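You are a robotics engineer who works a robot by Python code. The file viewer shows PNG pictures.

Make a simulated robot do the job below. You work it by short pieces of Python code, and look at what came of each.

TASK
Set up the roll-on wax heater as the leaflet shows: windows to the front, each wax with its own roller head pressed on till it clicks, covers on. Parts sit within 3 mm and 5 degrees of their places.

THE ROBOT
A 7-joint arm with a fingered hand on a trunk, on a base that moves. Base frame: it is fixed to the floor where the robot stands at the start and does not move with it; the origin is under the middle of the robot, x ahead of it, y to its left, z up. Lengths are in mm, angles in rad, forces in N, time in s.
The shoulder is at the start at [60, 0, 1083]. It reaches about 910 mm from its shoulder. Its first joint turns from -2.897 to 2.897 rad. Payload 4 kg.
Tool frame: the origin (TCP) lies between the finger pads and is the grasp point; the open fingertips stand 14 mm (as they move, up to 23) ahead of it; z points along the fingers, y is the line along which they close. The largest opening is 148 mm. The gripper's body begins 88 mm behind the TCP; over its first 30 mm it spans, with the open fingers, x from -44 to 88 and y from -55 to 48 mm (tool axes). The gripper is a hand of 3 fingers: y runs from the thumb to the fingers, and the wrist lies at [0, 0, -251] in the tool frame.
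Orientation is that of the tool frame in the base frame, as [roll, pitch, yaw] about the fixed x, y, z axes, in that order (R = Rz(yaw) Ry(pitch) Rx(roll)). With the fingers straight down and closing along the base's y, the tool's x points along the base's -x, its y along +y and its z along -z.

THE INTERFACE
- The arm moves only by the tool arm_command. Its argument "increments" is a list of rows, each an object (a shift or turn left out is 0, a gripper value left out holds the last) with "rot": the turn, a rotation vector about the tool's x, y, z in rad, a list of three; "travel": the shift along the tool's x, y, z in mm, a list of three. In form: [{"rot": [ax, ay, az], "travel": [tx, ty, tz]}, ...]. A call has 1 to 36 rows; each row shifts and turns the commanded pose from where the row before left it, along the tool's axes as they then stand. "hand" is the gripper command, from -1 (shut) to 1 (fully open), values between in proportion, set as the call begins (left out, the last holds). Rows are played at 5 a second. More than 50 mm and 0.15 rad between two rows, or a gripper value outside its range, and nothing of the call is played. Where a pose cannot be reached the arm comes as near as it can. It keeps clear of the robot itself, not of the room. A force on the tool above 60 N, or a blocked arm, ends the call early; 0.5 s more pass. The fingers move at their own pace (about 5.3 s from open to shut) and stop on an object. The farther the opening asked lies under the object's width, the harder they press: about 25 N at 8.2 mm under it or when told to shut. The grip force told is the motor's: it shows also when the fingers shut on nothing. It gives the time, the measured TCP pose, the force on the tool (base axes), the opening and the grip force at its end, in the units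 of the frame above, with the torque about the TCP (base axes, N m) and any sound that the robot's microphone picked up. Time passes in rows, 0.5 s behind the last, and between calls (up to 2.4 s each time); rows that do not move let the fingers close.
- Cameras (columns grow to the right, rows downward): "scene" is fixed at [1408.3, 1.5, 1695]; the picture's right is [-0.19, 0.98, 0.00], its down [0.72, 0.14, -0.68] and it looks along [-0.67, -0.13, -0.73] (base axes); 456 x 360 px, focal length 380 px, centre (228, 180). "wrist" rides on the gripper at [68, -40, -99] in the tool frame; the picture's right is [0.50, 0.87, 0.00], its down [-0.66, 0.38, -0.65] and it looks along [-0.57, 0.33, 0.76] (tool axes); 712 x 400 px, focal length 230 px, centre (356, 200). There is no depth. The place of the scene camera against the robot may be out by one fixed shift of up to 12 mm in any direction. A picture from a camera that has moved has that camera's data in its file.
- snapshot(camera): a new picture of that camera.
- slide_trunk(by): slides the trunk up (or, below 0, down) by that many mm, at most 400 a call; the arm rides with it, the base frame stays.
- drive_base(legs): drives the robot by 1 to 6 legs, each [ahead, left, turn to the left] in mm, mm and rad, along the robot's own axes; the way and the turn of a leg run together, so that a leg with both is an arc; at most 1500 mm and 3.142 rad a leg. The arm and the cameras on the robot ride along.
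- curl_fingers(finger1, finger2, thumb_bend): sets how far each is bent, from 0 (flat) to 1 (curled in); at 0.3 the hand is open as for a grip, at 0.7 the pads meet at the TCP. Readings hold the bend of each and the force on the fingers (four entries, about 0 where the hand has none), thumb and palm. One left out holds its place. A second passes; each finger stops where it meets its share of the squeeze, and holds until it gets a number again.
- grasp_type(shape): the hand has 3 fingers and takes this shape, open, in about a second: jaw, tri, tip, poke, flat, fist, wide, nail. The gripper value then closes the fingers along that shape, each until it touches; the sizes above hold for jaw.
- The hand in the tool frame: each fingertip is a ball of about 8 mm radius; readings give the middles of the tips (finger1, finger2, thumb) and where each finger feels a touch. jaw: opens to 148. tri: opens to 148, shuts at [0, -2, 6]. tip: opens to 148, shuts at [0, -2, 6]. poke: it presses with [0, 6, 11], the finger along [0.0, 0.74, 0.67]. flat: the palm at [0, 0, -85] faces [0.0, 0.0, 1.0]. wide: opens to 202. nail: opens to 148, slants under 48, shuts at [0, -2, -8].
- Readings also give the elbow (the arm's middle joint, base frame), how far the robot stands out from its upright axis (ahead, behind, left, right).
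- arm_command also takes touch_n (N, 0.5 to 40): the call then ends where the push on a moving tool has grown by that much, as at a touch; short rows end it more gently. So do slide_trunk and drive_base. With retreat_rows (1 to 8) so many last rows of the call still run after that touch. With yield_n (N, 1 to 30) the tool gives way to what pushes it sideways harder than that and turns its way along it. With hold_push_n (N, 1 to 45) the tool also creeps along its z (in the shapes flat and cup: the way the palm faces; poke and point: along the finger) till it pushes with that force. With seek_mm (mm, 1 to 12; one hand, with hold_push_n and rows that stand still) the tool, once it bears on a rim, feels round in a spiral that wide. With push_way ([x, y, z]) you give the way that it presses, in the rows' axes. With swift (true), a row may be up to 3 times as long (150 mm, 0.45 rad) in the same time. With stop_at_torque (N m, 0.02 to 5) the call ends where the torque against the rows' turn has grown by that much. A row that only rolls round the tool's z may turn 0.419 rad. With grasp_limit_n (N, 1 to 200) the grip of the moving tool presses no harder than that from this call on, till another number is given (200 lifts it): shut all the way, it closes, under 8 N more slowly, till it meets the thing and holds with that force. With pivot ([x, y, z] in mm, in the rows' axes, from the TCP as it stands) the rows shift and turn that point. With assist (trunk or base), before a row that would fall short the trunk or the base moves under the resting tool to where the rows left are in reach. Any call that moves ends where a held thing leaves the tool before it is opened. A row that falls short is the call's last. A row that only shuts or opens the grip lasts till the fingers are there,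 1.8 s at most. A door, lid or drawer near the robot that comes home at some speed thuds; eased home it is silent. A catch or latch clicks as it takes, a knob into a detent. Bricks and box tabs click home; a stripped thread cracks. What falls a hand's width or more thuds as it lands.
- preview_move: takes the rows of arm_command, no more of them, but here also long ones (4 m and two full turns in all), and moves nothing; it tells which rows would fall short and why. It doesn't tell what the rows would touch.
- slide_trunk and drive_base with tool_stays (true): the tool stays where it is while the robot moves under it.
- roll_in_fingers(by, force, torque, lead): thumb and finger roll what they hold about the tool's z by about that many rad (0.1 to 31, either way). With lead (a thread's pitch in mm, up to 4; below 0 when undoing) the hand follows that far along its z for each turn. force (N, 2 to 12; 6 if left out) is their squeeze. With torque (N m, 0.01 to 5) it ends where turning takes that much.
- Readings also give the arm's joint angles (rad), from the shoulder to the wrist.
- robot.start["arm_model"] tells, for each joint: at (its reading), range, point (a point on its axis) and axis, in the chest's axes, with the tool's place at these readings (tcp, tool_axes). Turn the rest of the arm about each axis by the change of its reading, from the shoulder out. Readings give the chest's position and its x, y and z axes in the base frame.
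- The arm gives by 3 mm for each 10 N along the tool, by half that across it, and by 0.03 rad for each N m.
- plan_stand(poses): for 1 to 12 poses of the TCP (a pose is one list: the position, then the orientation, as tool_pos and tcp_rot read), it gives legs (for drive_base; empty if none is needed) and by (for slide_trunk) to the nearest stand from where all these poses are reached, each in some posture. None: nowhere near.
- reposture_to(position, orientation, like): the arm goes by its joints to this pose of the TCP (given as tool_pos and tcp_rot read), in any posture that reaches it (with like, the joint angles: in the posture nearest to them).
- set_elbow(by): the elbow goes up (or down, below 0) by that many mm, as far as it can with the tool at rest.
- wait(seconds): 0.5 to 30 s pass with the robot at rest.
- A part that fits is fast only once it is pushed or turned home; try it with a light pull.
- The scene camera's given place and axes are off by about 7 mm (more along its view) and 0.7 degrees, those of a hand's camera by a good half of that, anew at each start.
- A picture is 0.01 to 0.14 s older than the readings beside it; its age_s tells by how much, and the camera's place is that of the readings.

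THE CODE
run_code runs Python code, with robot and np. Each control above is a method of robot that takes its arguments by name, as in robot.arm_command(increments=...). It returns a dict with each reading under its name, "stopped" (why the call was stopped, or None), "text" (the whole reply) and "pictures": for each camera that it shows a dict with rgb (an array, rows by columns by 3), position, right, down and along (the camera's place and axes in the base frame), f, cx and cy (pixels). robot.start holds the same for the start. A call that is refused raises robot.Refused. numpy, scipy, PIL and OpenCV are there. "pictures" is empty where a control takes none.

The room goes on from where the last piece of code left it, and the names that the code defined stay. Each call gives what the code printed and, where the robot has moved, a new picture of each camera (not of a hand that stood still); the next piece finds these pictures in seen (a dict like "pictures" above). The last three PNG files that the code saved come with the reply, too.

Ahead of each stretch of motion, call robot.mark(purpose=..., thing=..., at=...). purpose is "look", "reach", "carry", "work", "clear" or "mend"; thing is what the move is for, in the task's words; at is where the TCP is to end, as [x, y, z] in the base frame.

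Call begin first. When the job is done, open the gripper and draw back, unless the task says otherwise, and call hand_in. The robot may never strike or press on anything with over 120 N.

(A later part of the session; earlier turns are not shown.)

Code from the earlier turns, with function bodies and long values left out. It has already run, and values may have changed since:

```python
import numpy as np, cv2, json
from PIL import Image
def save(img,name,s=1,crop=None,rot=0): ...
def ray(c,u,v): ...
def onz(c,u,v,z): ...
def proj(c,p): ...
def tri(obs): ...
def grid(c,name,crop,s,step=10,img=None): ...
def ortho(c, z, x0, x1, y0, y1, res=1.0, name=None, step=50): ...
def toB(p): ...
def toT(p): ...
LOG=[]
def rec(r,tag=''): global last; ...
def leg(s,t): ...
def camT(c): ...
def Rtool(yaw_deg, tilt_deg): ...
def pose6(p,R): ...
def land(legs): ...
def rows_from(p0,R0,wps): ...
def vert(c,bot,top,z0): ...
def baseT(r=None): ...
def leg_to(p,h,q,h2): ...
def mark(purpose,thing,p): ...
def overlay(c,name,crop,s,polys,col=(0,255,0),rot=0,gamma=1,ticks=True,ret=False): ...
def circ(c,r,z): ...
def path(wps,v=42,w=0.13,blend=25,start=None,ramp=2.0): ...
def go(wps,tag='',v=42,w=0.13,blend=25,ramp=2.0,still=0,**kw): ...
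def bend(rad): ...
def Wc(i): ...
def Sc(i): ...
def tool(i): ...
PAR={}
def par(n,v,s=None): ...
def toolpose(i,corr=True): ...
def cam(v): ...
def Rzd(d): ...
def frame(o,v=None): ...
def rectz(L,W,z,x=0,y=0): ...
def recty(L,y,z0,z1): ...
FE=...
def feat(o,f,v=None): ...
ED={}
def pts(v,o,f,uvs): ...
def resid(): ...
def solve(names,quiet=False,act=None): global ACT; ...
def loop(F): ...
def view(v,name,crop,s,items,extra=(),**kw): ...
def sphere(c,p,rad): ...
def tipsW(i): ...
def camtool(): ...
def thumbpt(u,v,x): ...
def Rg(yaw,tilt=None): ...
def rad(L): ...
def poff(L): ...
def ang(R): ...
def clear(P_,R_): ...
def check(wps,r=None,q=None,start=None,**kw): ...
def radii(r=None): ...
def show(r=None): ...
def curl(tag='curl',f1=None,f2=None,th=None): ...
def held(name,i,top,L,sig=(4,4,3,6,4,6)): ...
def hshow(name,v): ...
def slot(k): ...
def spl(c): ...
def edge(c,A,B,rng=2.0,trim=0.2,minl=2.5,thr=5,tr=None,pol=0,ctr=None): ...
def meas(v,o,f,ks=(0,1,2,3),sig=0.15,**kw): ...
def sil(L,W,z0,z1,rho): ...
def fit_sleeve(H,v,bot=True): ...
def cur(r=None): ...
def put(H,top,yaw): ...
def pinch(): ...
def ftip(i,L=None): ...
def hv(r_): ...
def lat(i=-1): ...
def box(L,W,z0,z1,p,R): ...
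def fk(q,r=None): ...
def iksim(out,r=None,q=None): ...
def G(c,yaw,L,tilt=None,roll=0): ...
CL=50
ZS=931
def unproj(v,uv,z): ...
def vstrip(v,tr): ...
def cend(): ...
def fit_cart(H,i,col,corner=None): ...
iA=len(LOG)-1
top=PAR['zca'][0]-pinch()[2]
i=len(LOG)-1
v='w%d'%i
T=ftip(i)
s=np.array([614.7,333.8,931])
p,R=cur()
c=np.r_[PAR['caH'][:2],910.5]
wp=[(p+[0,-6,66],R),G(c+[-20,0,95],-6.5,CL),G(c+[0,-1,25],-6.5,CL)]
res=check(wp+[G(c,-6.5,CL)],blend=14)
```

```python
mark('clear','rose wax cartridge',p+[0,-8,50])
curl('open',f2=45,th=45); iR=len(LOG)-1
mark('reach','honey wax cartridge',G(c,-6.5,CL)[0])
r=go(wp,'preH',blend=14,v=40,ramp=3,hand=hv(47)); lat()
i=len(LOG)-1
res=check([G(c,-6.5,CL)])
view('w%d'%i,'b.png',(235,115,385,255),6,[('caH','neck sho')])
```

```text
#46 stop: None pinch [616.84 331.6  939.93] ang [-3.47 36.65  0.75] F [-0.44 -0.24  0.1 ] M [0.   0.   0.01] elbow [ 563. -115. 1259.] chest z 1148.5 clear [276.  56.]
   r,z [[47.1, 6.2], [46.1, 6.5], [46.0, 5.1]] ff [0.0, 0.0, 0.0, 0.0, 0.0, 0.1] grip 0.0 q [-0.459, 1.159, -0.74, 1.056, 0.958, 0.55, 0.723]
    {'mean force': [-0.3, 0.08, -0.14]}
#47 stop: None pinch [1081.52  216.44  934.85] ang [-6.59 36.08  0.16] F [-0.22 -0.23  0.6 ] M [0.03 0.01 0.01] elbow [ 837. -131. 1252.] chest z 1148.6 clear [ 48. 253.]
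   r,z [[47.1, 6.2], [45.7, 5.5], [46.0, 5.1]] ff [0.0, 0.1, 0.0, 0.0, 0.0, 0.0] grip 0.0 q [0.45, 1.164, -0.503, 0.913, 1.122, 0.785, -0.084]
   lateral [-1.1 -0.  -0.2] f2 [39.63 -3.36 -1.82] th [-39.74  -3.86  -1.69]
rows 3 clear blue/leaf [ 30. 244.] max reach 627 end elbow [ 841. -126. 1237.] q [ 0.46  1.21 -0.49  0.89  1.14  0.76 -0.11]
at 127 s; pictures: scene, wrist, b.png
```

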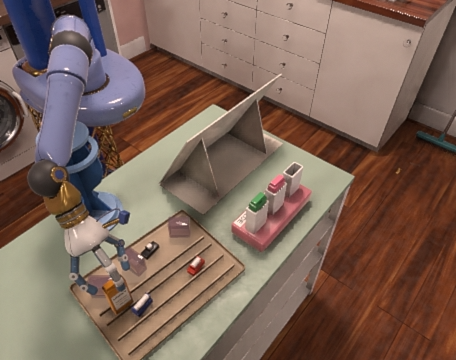

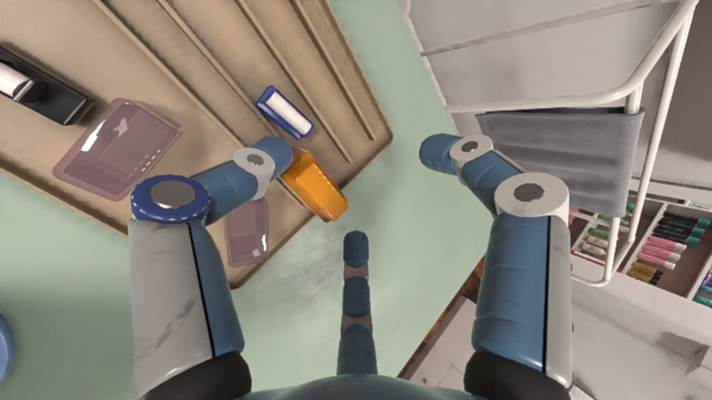

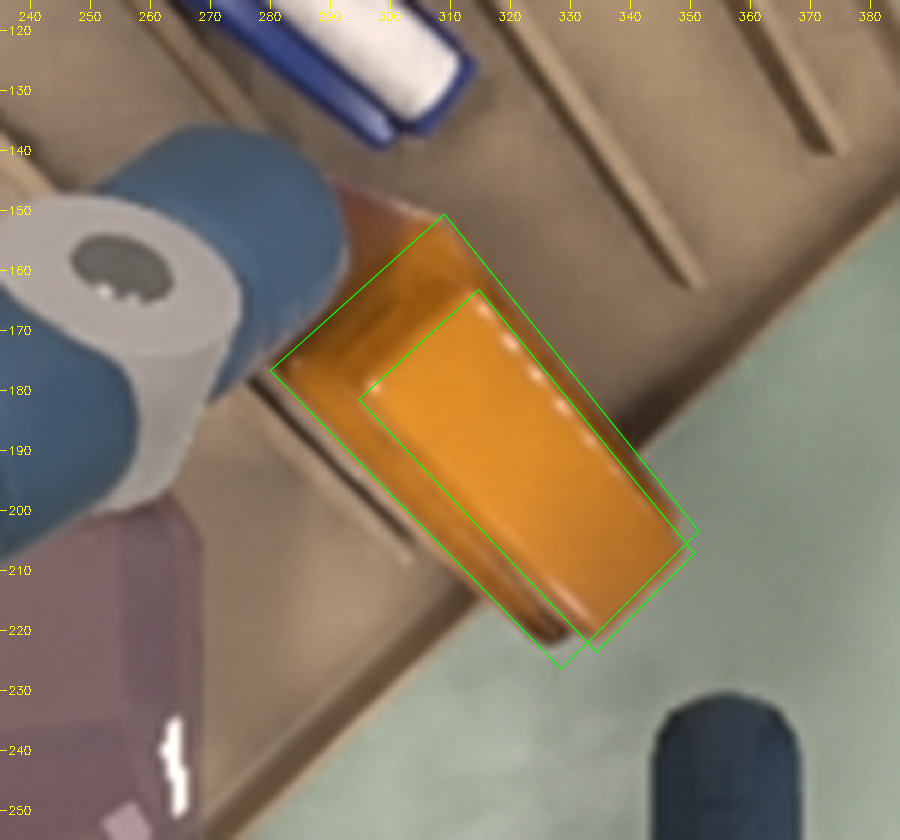

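```python
r=go([G(c+[-0.4,0,0],-6.5,CL)],'down',v=12)
curl('grip',f2=30,th=33); lat(); iG=len(LOG)-1; top=PAR['zca'][0]-pinch()[2]
assert last['grip_force']>6
s=np.array([529.9,333.8,931])
wp=[G(c+[0,0,120],-6.5,CL),G([820,272,1062],-4,CL),G([545,283,1062],-3,CL),G([s[0]+1,s[1]-3,1060],-3,CL),G([s[0]+1,s[1]-2,ZS+107.5+9],-3,CL)]
res=check(wp,blend=12)
mark('carry','honey wax cartridge into the HONEY sleeve',G([s[0],s[1],942],0,CL)[0])
r=go(wp,'hover',blend=12,v=36,ramp=3); lat()
i=len(LOG)-1;v='w%d'%i
meas(v,'heat','strip',(3,),rng=2); meas(v,'heat','strip',(0,),rng=2,tr=(0.45,0.9));meas(v,'SY','inn',(3,),rng=2)
solve(['v%d'%i],act=['heat','SY'])
held('HY',i,top,CL,sig=(4,4,0.7,6,3,6)); T=ftip(i); PAR['HY'][:2]+=(T[1]+T[2])[:2]/2; PAR['HY'][5]=2.5
fit_cart('HY',i,(1.5,0.5,-1))
view(v,'a.png',(235,115,385,255),7,[('HY','neck sho cend cbot'),('SY','inn')])
overlay(cam(v),'b.png',(245,125,305,175),14,[])
```

```text
#48 stop: None pinch [1080.32  217.7   911.11] ang [-6.66 36.1   0.11] F [0.71 0.16 0.3 ] M [ 0.    0.01 -0.03] elbow [ 842. -127. 1238.] chest z 1148.6 clear [ 30. 244.]
   r,z [[47.1, 6.2], [45.7, 5.5], [46.0, 5.1]] ff [0.0, 0.1, 0.0, 0.0, 0.0, 0.1] grip 0.1 q [0.459, 1.203, -0.478, 0.906, 1.136, 0.75, -0.108]
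#49 stop: None pinch [1080.35  217.51  910.73] ang [-6.7  36.05  0.19] F [ 0.89  0.25 -0.2 ] M [ 0.01 -0.    0.02] elbow [ 842. -126. 1241.] chest z 1148.5 clear [ 30. 244.]
   r,z [[47.1, 6.2], [33.6, 7.6], [34.0, 6.2]] ff [0.0, 11.9, 0.0, 0.1, 11.9, 0.0] grip 11.4 q [0.459, 1.203, -0.478, 0.906, 1.136, 0.752, -0.106]
    {'mean force': [-0.36, -0.01, -0.18], 'touch': [None, [-26.1, 13.4, 6.9], [-1.6, -29.8, 6.9]]}
   lateral [-1.1 -2.8 -0.3] f2 [30.48  4.71  1.45] th [-29.29   1.57   0.89]
rows 20 clear blue/leaf [39. 83.] max reach 636 end elbow [ 538. -129. 1275.] q [-0.56  1.12 -0.88  0.8   0.76  0.84  1.07]
#50 stop: None pinch [ 529.39  329.25 1044.19] ang [-2.87 35.93 -0.43] F [-0.14  0.04 -1.1 ] M [-0.02 -0.03 -0.01] elbow [ 539. -131. 1274.] chest z 1148.5 clear [293. 114.]
   r,z [[47.1, 6.2], [34.6, 8.5], [34.0, 6.2]] ff [0.0, 12.1, 0.0, 0.1, 12.1, 0.0] grip 11.6 q [-0.572, 1.122, -0.89, 0.812, 0.764, 0.831, 1.065]
    {'touch': [None, [-27.7, 14.1, 7.9], [-2.5, -30.2, 7.1]]}
   lateral [-1.1 -2.3 -0.3] f2 [31.11  4.51  0.19] th [-29.29   1.57   0.89]
rms 0.4
  v50 [ 1.06  0.75 -0.07  0.46 -1.    0.6 ] +- [0.15 0.23 0.39 0.66 0.65 0.68]
rms 0.57
  HY [  0.38 -10.12   1.47   1.18   1.12   2.18] +- [0.22 0.12 0.33 0.15 0.1  0.44]
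HY rel [0.38 1.77 0.44 1.18 1.12 2.18] world top [ 530.79  331.78 1061.64] ypr [-0.65  1.13  0.61]
 bottom [529.48 334.27 936.67]
at 135 s; pictures: scene, wrist, a.png, b.png
```

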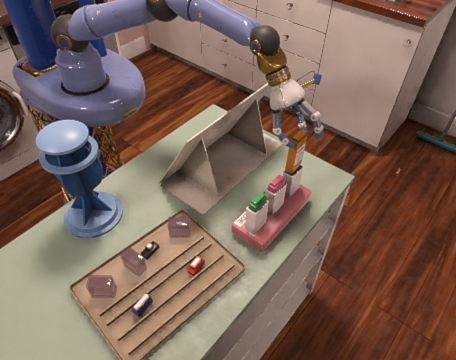

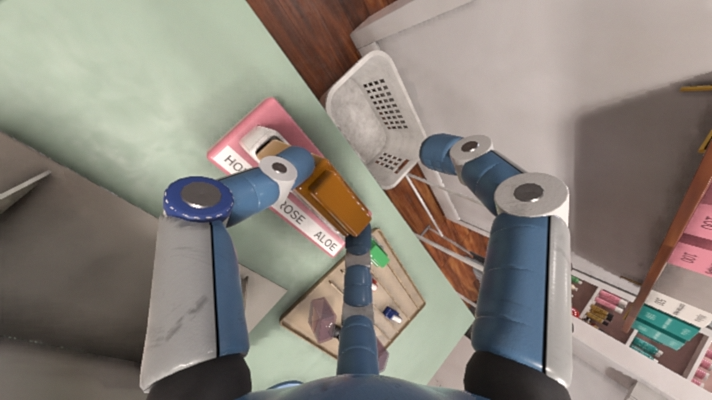

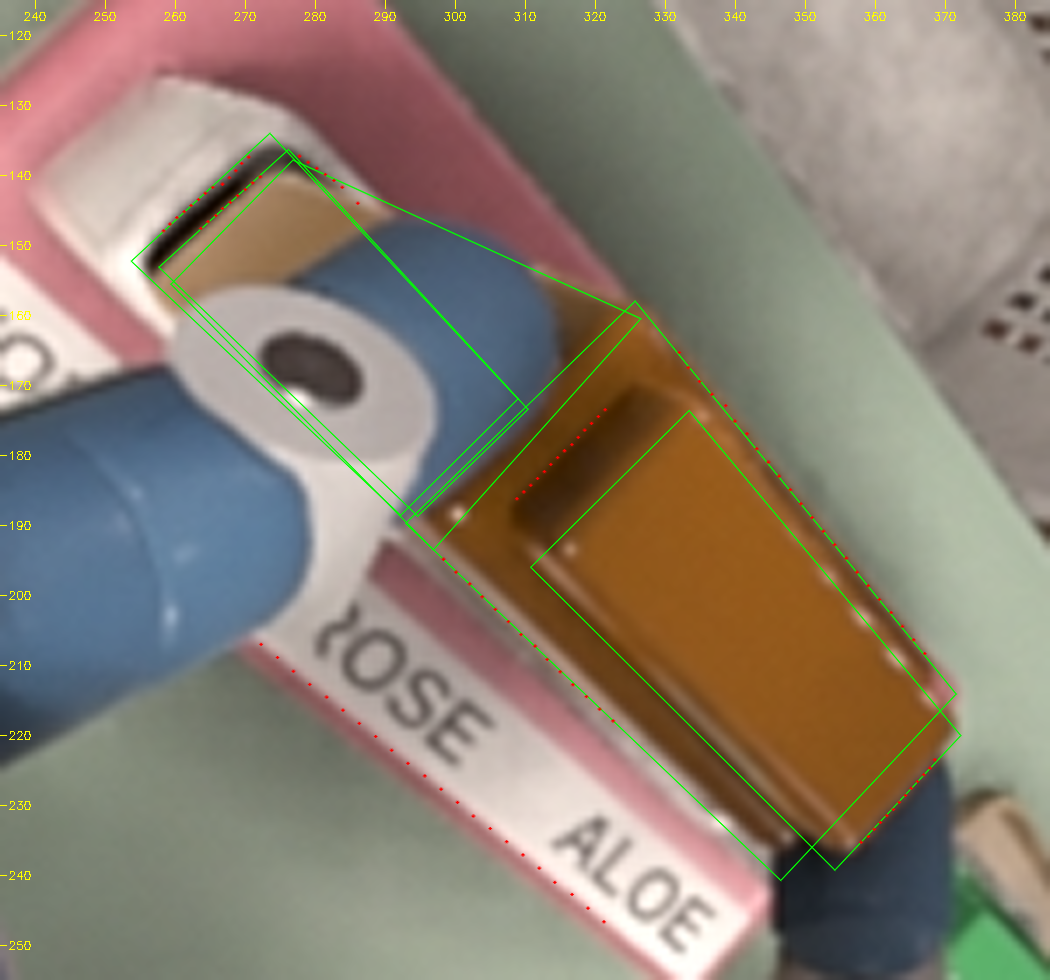

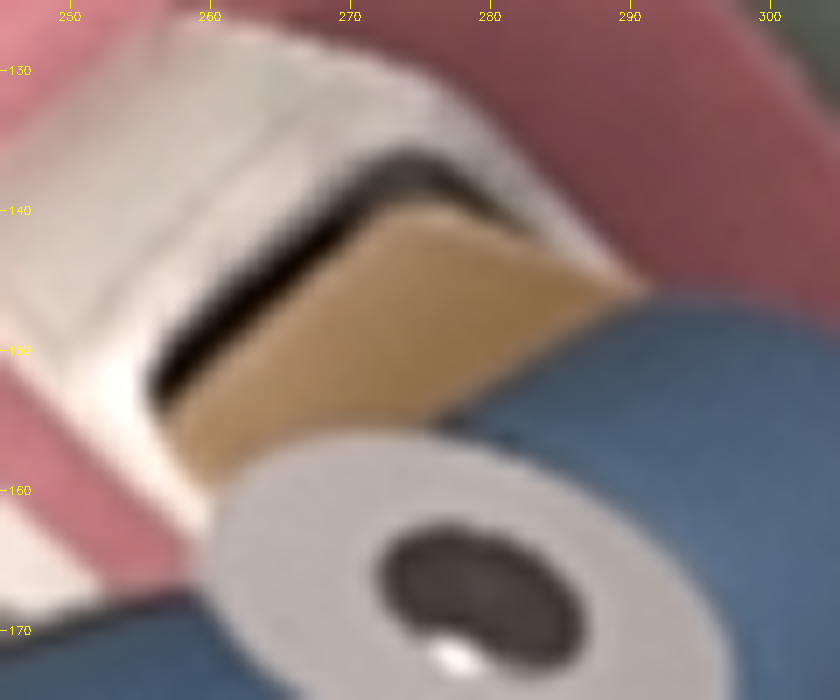

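```python
for k in range(2):
    meas(v,'HY','cend',(0,),rng=3,pol=(1,0,-1),tr=(0.82,0.99),thr=3,minl=1); solve(['HY'],act=['HY'],quiet=k==0)
hshow('HY',v); p,R=frame('HY',v); bt=p+R@[0,0,-125]; print(bt)
assert abs(bt[1]-332)<1.5
s=np.array([529.9,333.8,931])
wp=[put('HY',s+[0,0,125+4],0),put('HY',s+[0,0,22],0)]
res=check(wp)
r=go(wp,'insert',v=5,w=0.008,blend=1.0,touch_n=4); lat(); print('top',pinch()[2]+top)
```

```text
rms 0.46
  HY [ 0.36 -9.93  1.47  0.28  1.09  2.28] +- [0.22 0.12 0.33 0.14 0.1  0.44]
HY rel [0.36 1.96 0.45 0.28 1.09 2.28] world top [ 530.78  331.97 1061.64] ypr [-0.56  0.24  0.6 ]
[529.47 332.5  936.65]
rows 5 clear blue/leaf [289.  58.] max reach 634 end elbow [ 525. -119. 1230.] q [-0.57  1.25 -0.82  0.89  0.82  0.63  1.01]
#51 stop: stopped in row 26: the force on the tool changed by as much as was asked; the commanded pose now lies on the row's line, as far along as the tool got pinch [528.85 331.58 941.26] ang [-2.29 35.92 -1.06] F [-0.06 -0.94 -0.5 ] M [ 0.01 -0.02 -0.01] elbow [ 527. -121. 1234.] chest z 1148.5 clear [289.  60.]
   r,z [[47.1, 6.2], [34.6, 8.5], [34.0, 6.2]] ff [0.0, 12.3, 0.0, 0.0, 12.6, 0.0] grip 12.4 q [-0.572, 1.241, -0.805, 0.885, 0.791, 0.637, 1.028]
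    {'touch': [None, [-27.4, 14.3, 8.3], [-1.4, -28.9, 6.0]], 'stopped in row 26': "the force on the tool changed by as much as was asked; the commanded pose now lies on the row's line, as far along as the tool got"}
   lateral [-1.1 -2.3 -0.3] f2 [31.11  4.51  0.19] th [-29.29   1.57   0.89]
top 958.3355030574016
at 141 s; pictures: scene, wrist
```

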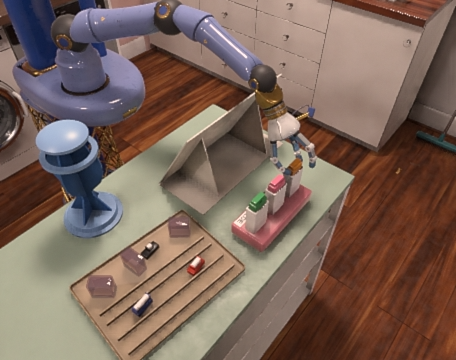

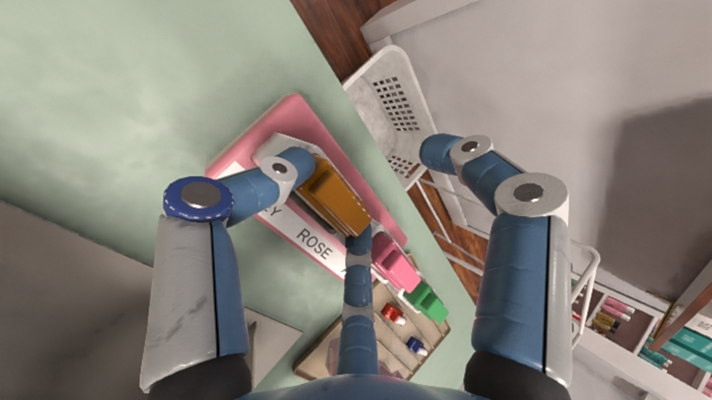

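```python
par('zhd',803,3)
par('hdR',[888,282.4,6.5]);par('hdK',[933,153,5]);par('hdB',[1050,257,10])
par('Bd',[50,24,13],3);par('Ro',[7.5,25.5],3);par('Rl',[28,14,44],4)
FE['btop']=lambda:rectz(*PAR['Bd']);FE['bbot']=lambda:rectz(*PAR['Bd'][:2],0)
def rollerlines(o,k,v):
    p,R=frame(o,v);rr,zc=PAR['Ro'];L=PAR['Rl'][k];t=np.linspace(0,2*np.pi,30)
    return [(np.stack([0*t+sx*L/2,rr*np.cos(t),zc+rr*np.sin(t)],1)@R.T+p,(0,200,255)) for sx in(-1,1)]
def tile(items,name,size=480,cols=3,gamma=0.65,draw=True):
    ims=[]
    for v,o,polys in items:
        c=cam(v); A=np.concatenate([pl[0] if isinstance(pl,tuple) else pl for pl in polys]); uv=proj(c,A); m=(uv.min(0)+uv.max(0))/2; hw=int(np.ceil((uv.max(0)-uv.min(0)).max()/2*1.15+3))
        x0,y0=int(m[0])-hw,int(m[1])-hw
        cc=dict(c); cc['rgb']=cv2.copyMakeBorder(c['rgb'],300,300,300,300,cv2.BORDER_CONSTANT); cc['cx']+=300; cc['cy']+=300
        sc=size/(2*hw)
        im=overlay(cc,'',(x0+300,y0+300,x0+300+2*hw,y0+300+2*hw),sc,polys if draw else [],gamma=gamma,ticks=False,ret=True)
        if draw:
            for (vv,oo,f,k),(E,w) in ED.items():
                if vv==v and oo==o:
                    for e in E: cv2.circle(im,tuple(int(x) for x in np.round(((e-[x0,y0])*sc-.5)*16)),16,(255,255,0),-1,cv2.LINE_AA,4)
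        cv2.putText(im,'%s %s x0=%d y0=%d s=%.2f'%(v,o,x0,y0,sc),(3,14),0,0.45,(255,255,0),1); ims.append(cv2.resize(im,(size,size)))
    while len(ims)%cols: ims.append(ims[0]*0)
    Image.fromarray(np.concatenate([np.concatenate(ims[i:i+cols],1) for i in range(0,len(ims),cols)],0)).save(name)
def hitem(v,o,k): return (v,o,[loop(feat(o,'btop',v)),(loop(feat(o,'bbot',v)),(255,0,255))]+rollerlines(o,k,v))
HV=dict(hdR=['w16','w35','w42','w28','w5','s51'],hdK=['w16','w47','w42','w5','w3','s51'],hdB=['w48','w16','w7','w42','w35','s51'])
for k,(o,n) in enumerate(zip(HV,'abc')): tile([hitem(v,o,k) for v in HV[o]],n+'.png')
```

```text
at 141 s; pictures: a.png, b.png, c.png
```

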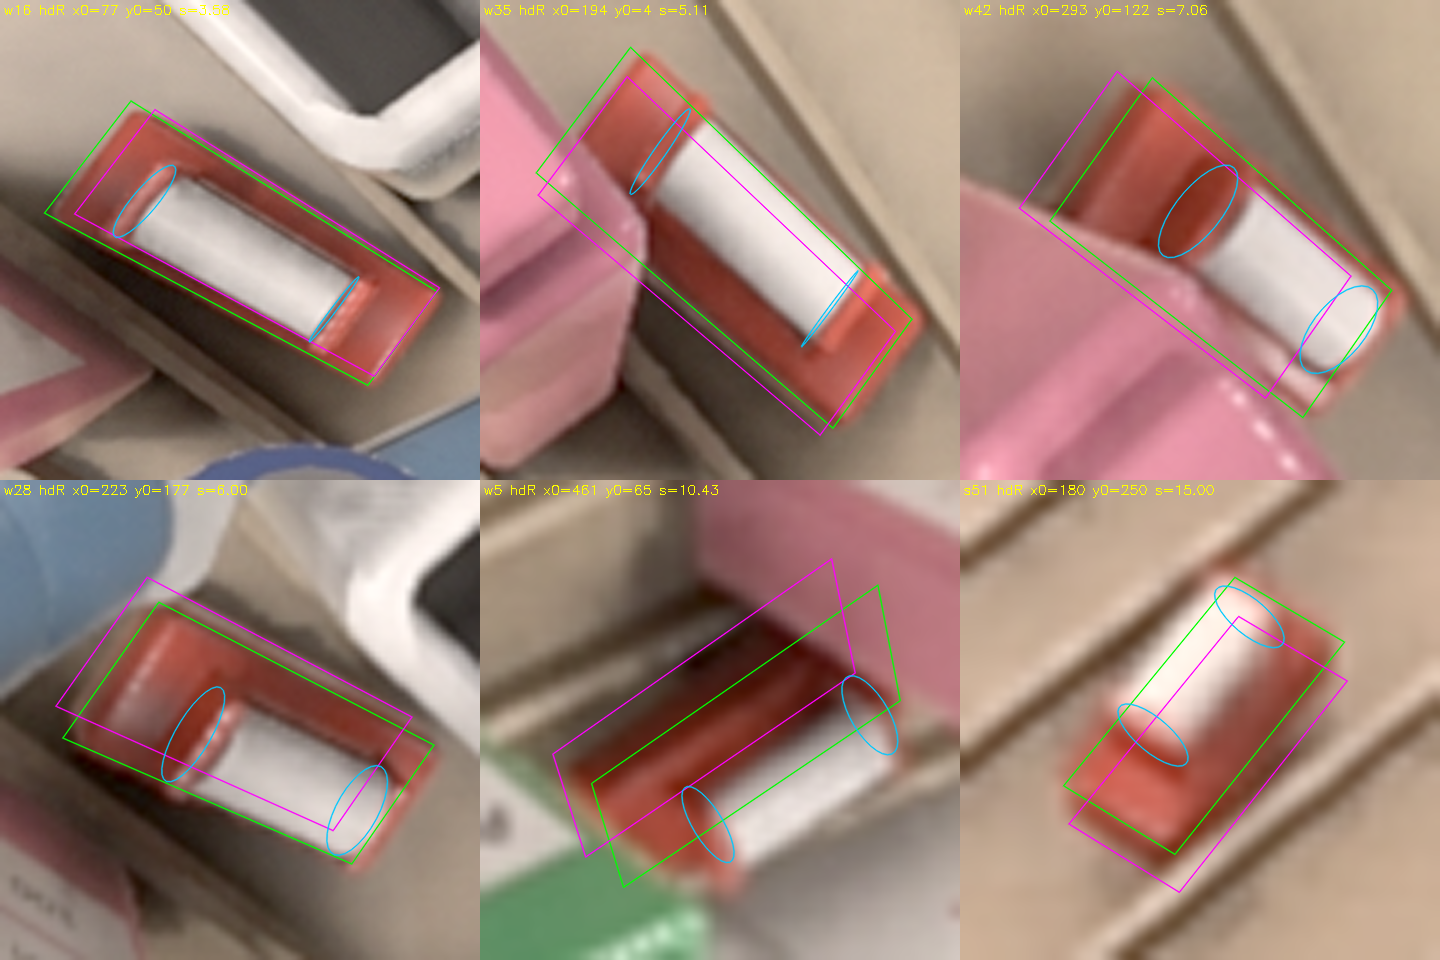

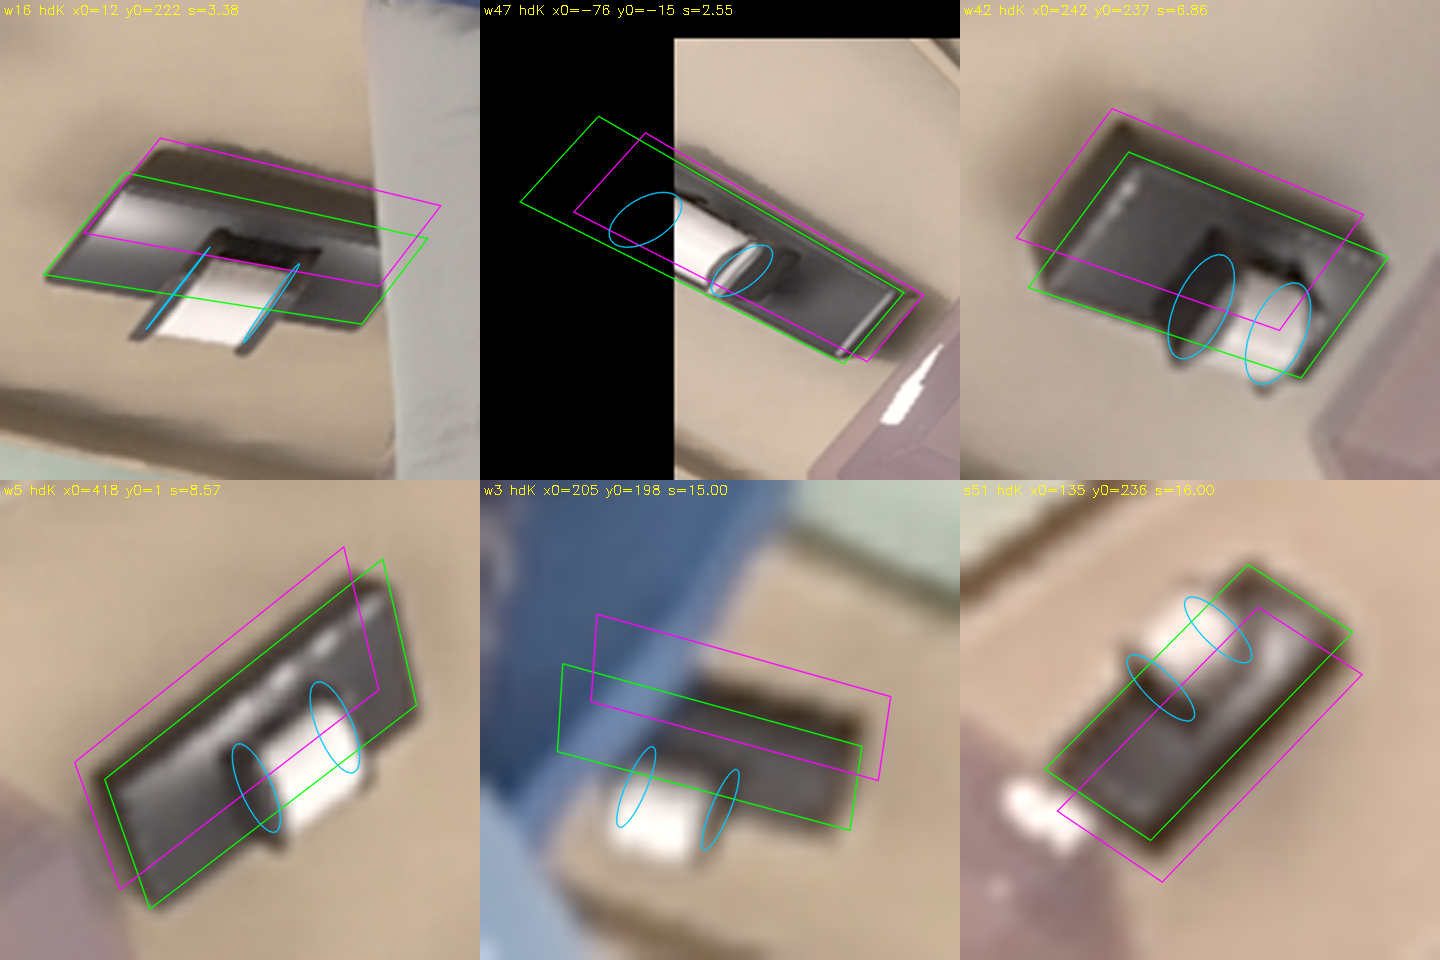

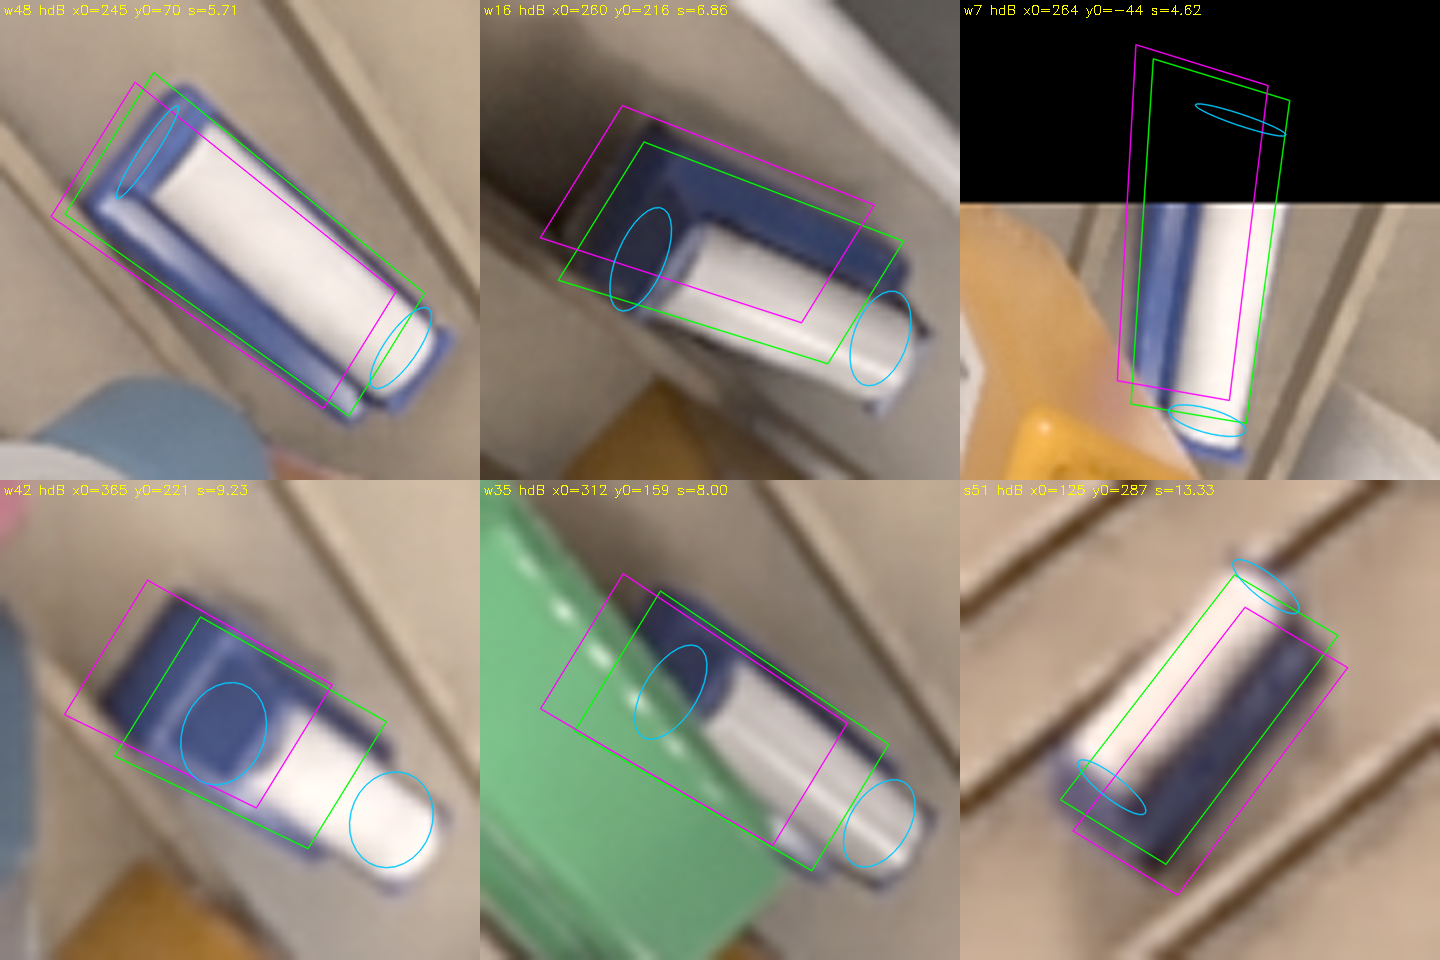

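```python
par('zhd',804.7,0.3); par('Bd',[50,24,14],3); PAR['Ro'][:]=[7,27.5]; PAR['Rl'][:]=[26,12,42]
PAR['hdR'][:]=[889,282.8,6.5];PAR['hdB'][:]=[1052,258,8];PAR['hdK'][:]=[933.5,153.5,5]
RD=(1,-1,-0.7);BL=(-1,-0.7,0.3)
for rg in (2.5,1.5):
    meas('w16','hdR','btop',(0,1,3),rng=rg,pol=RD);meas('w35','hdR','btop',(1,3),rng=rg,pol=RD);meas('w42','hdR','btop',(2,1),rng=rg,pol=RD);meas('w28','hdR','btop',(0,1),rng=rg,pol=RD);meas('w5','hdR','btop',(2,),rng=rg,pol=RD,tr=(0.05,0.25));meas('w15','hdR','btop',(0,1,3),rng=rg,pol=RD)
    meas('w16','hdK','btop',(3,),rng=rg,pol=-1);meas('w16','hdK','btop',(0,),rng=rg,pol=-1,tr=(0.05,0.3));meas('w47','hdK','btop',(0,),rng=rg,pol=-1,tr=(0.62,0.95));meas('w42','hdK','btop',(1,),rng=rg,pol=-1);meas('w42','hdK','btop',(0,),rng=rg,pol=-1,tr=(0.08,0.45))
    meas('w5','hdK','btop',(3,),rng=rg,pol=-1);meas('w5','hdK','btop',(2,),rng=rg,pol=-1,tr=(0.65,0.93))
    meas('w48','hdB','btop',(2,),rng=rg,pol=BL,tr=(0.1,0.9));meas('w47','hdB','btop',(2,),rng=rg,pol=BL,tr=(0.1,0.9));meas('w48','hdB','bbot',(0,3),rng=rg,pol=BL,sig=0.5);meas('w42','hdB','btop',(0,),rng=rg,pol=BL);meas('w35','hdB','btop',(2,),rng=rg,pol=BL);meas('w48','hdB','btop',(1,),rng=rg,pol=BL,tr=(0.05,0.22))
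    solve(['hdR','hdK','hdB','Bd','v16','v42','v47','v48','v28'],act=['hdR','hdK','hdB'],quiet=rg>2)
def hitem(v,o,k):
    p,R=frame(o,v); L=PAR['Rl'][k]+7
    return (v,o,[loop(feat(o,'btop',v)),(loop(feat(o,'bbot',v)),(255,0,255)),(loop(rectz(L,14,31)@R.T+p),(255,255,255))]+rollerlines(o,k,v))
for k,(o,n) in enumerate(zip(HV,'abc')): tile([hitem(v,o,k) for v in HV[o]],n+'.png',size=420)
```

```text
rms 0.51
  hdR [889.59 282.99   6.87] +- [0.05 0.11 0.32]
  hdK [933.31 154.02   4.56] +- [0.12 0.18 0.45]
  hdB [1052.48  257.22    5.33] +- [0.47 0.15 0.42]
  Bd [49.64 23.72 14.74] +- [0.1  0.19 0.28]
  v16 [ 0.11 -0.18 -0.51  0.17 -0.16 -0.43] +- [0.11 0.18 0.29 0.67 0.68 0.63]
  v42 [-0.01  0.01  0.43 -0.61 -0.23  0.99] +- [0.26 0.16 0.29 0.67 0.69 0.66]
  v47 [ 0.   -0.05  0.05 -0.03  0.02  0.06] +- [0.4  0.2  0.36 0.68 0.7  0.68]
  v48 [-0.01  0.05  0.15 -0.    0.02 -0.01] +- [0.4  0.21 0.38 0.69 0.7  0.7 ]
  v28 [ 0.17  0.81 -0.11  0.29 -0.07  0.03] +- [0.26 0.25 0.36 0.69 0.69 0.7 ]
at 141 s; pictures: a.png, b.png, c.png
```

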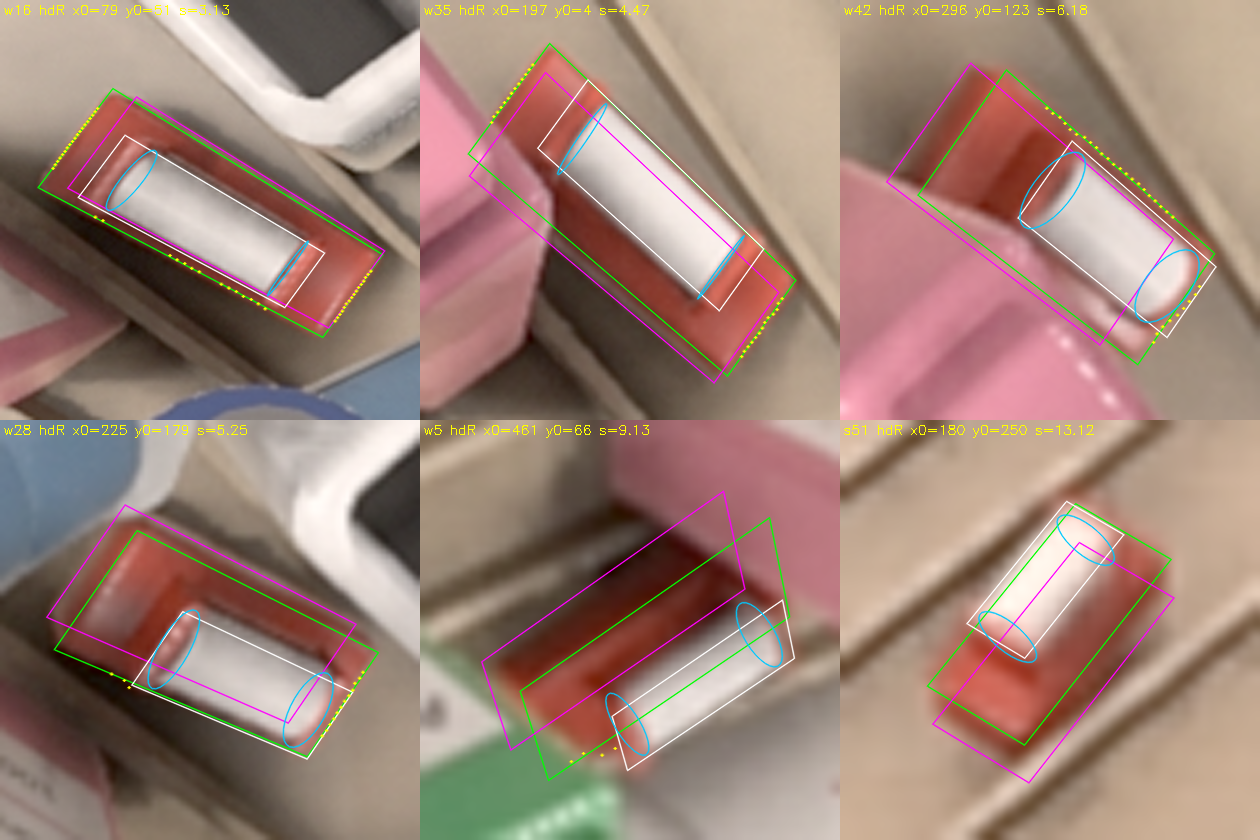

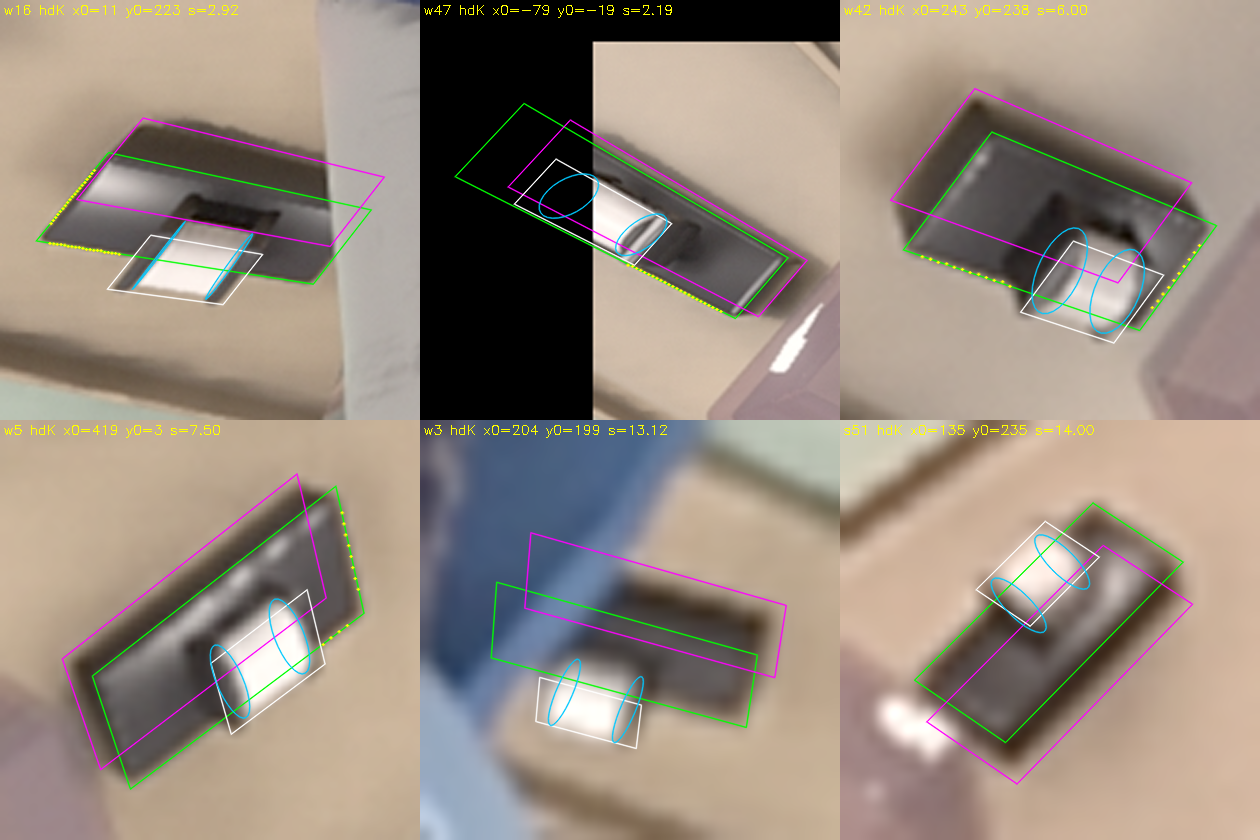

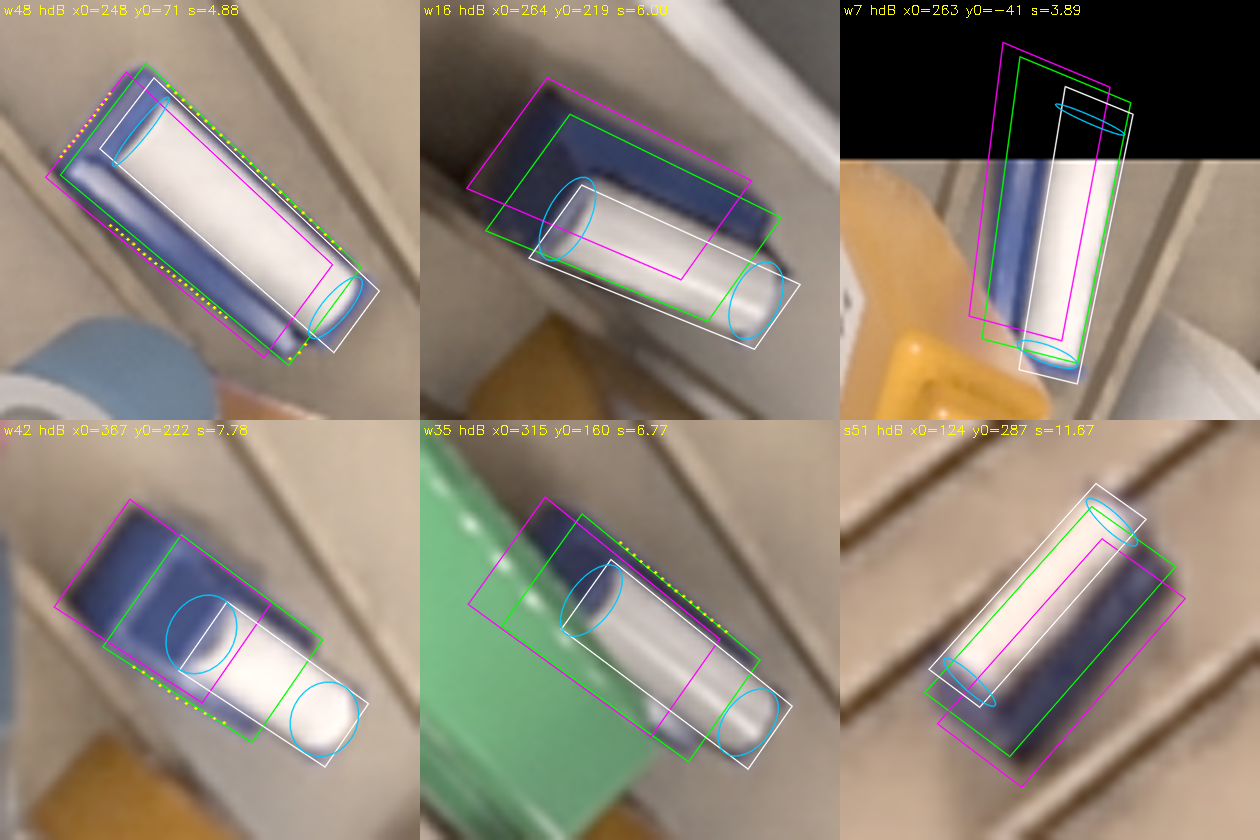

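```python
p,R=cur()
mark('clear','honey wax cartridge',p+[0,-8,50])
curl('open',f2=45,th=45); iY=len(LOG)-1
TILT=29; PL=32; RG0=Rg(0).T
c=np.r_[PAR['hdR'][:2],830.5]; yw=PAR['hdR'][2]
wp=[(p+[0,-6,62],R),G([790,300,1000],3,PL),G(c+[0,-2,100],yw,PL),G(c+[0,-1,25],yw,PL)]
res=check(wp+[G(c,yw,PL)],blend=20)
check([G([700,333,1000],0,PL),G([700,333,972],0,PL)],q=res[-1][0],start=G(c,yw,PL))
mark('reach','red roller head',G(c,yw,PL)[0])
r=go(wp,'preRed',blend=20,v=38,ramp=3,hand=hv(37)); lat()
i=len(LOG)-1;v='w%d'%i
tile([hitem(v,'hdR',0)],'a.png',size=800,cols=1)
```

```text
#52 stop: None pinch [528.88 331.53 941.36] ang [-2.29 35.92 -1.06] F [-0.43 -0.46 -0.4 ] M [-0.    0.02 -0.03] elbow [ 527. -121. 1234.] chest z 1148.5 clear [289.  60.]
   r,z [[47.1, 6.2], [45.5, 6.6], [45.8, 6.8]] ff [0.1, 0.0, 0.0, 0.1, 0.0, 0.1] grip 0.1 q [-0.572, 1.241, -0.805, 0.885, 0.791, 0.637, 1.026]
    {'mean force': [0.06, -0.13, -0.06]}
rows 16 clear blue/leaf [79. 63.] max reach 629 end elbow [ 758.  -84. 1201.] q [ 0.19  1.32 -0.43  0.88  1.    0.69  0.01]
rows 9 clear blue/leaf [88. 60.] max reach 633 end elbow [ 631.  -93. 1258.] q [-0.23  1.16 -0.69  0.84  0.83  0.83  0.67]
#53 stop: None pinch [890.04 281.41 854.51] ang [ 6.84 28.72  0.11] F [ 0.19 -0.35 -0.4 ] M [0.01 0.03 0.01] elbow [ 756.  -88. 1217.] chest z 1149.0 clear [85. 93.]
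   r,z [[35.9, 6.4], [37.3, 5.8], [36.3, 5.0]] ff [0.1, 0.1, 0.0, 0.0, 0.1, 0.0] grip 0.1 q [0.175, 1.271, -0.447, 0.902, 0.984, 0.721, 0.031]
   lateral [-0.2  0.5  0.2] f2 [32.06 -4.71 -2.38] th [-31.54  -4.09  -1.12]
at 145 s; pictures: scene, wrist, a.png
```

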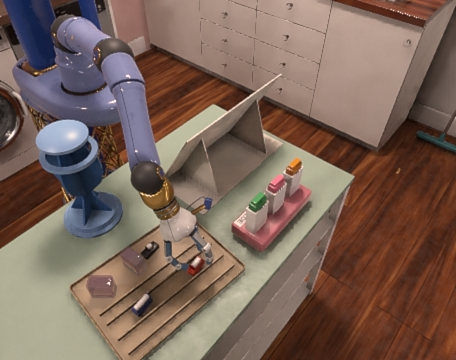

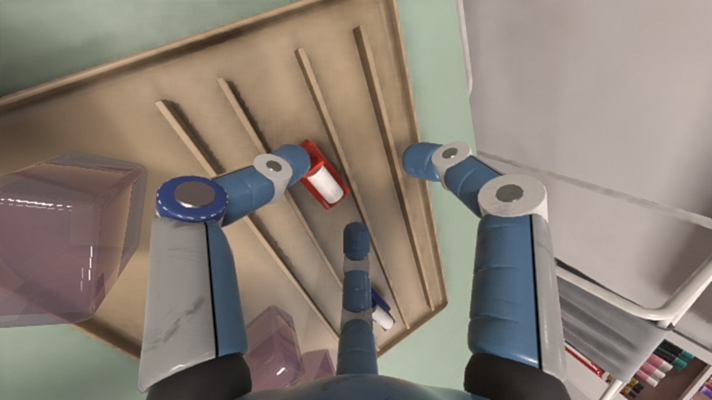

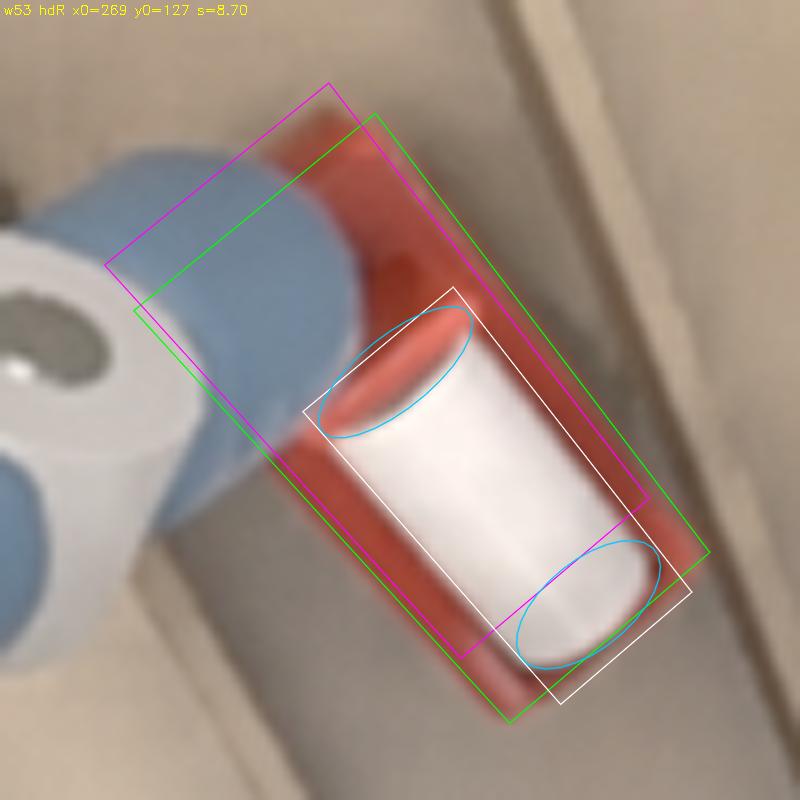

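```python
r=go([G(c+[0.2,0,0],yw,PL)],'down',v=10)
curl('grip',f2=19,th=22); lat(); iG=len(LOG)-1; hb=PAR['zhd'][0]-pinch()[2]
tile([hitem('w%d'%(iG-1),'hdR',0),hitem('w%d'%iG,'hdR',0)],'a.png',size=700,cols=2)
```

```text
#54 stop: None pinch [889.03 283.38 831.25] ang [ 6.87 28.98  0.02] F [ 0.26  0.37 -1.3 ] M [ 0.    0.   -0.01] elbow [ 759.  -85. 1202.] chest z 1149.0 clear [79. 84.]
   r,z [[35.9, 6.4], [37.3, 5.8], [36.3, 5.0]] ff [0.1, 0.1, 0.0, 0.0, 0.0, 0.0] grip 0.1 q [0.185, 1.316, -0.426, 0.878, 0.995, 0.689, 0.016]
#55 stop: None pinch [888.51 282.77 831.57] ang [ 6.81 28.96  0.07] F [-0.96 -0.75  0.  ] M [-0.01  0.   -0.02] elbow [ 757.  -84. 1202.] chest z 1149.0 clear [79. 85.]
   r,z [[35.9, 6.4], [24.3, 8.2], [23.3, 5.8]] ff [0.0, 7.4, 0.1, 0.0, 8.0, 0.0] grip 7.7 q [0.185, 1.316, -0.426, 0.88, 0.995, 0.689, 0.016]
    {'mean force': [-0.1, -0.27, 0.06], 'touch': [None, [-16.4, 9.8, 8.2], [-2.0, -19.0, 6.2]]}
   lateral [-0.2 -2.7 -0.2] f2 [22.41  4.61  0.04] th [-20.08   1.68   1.16]
at 148 s; pictures: scene, wrist, a.png
```

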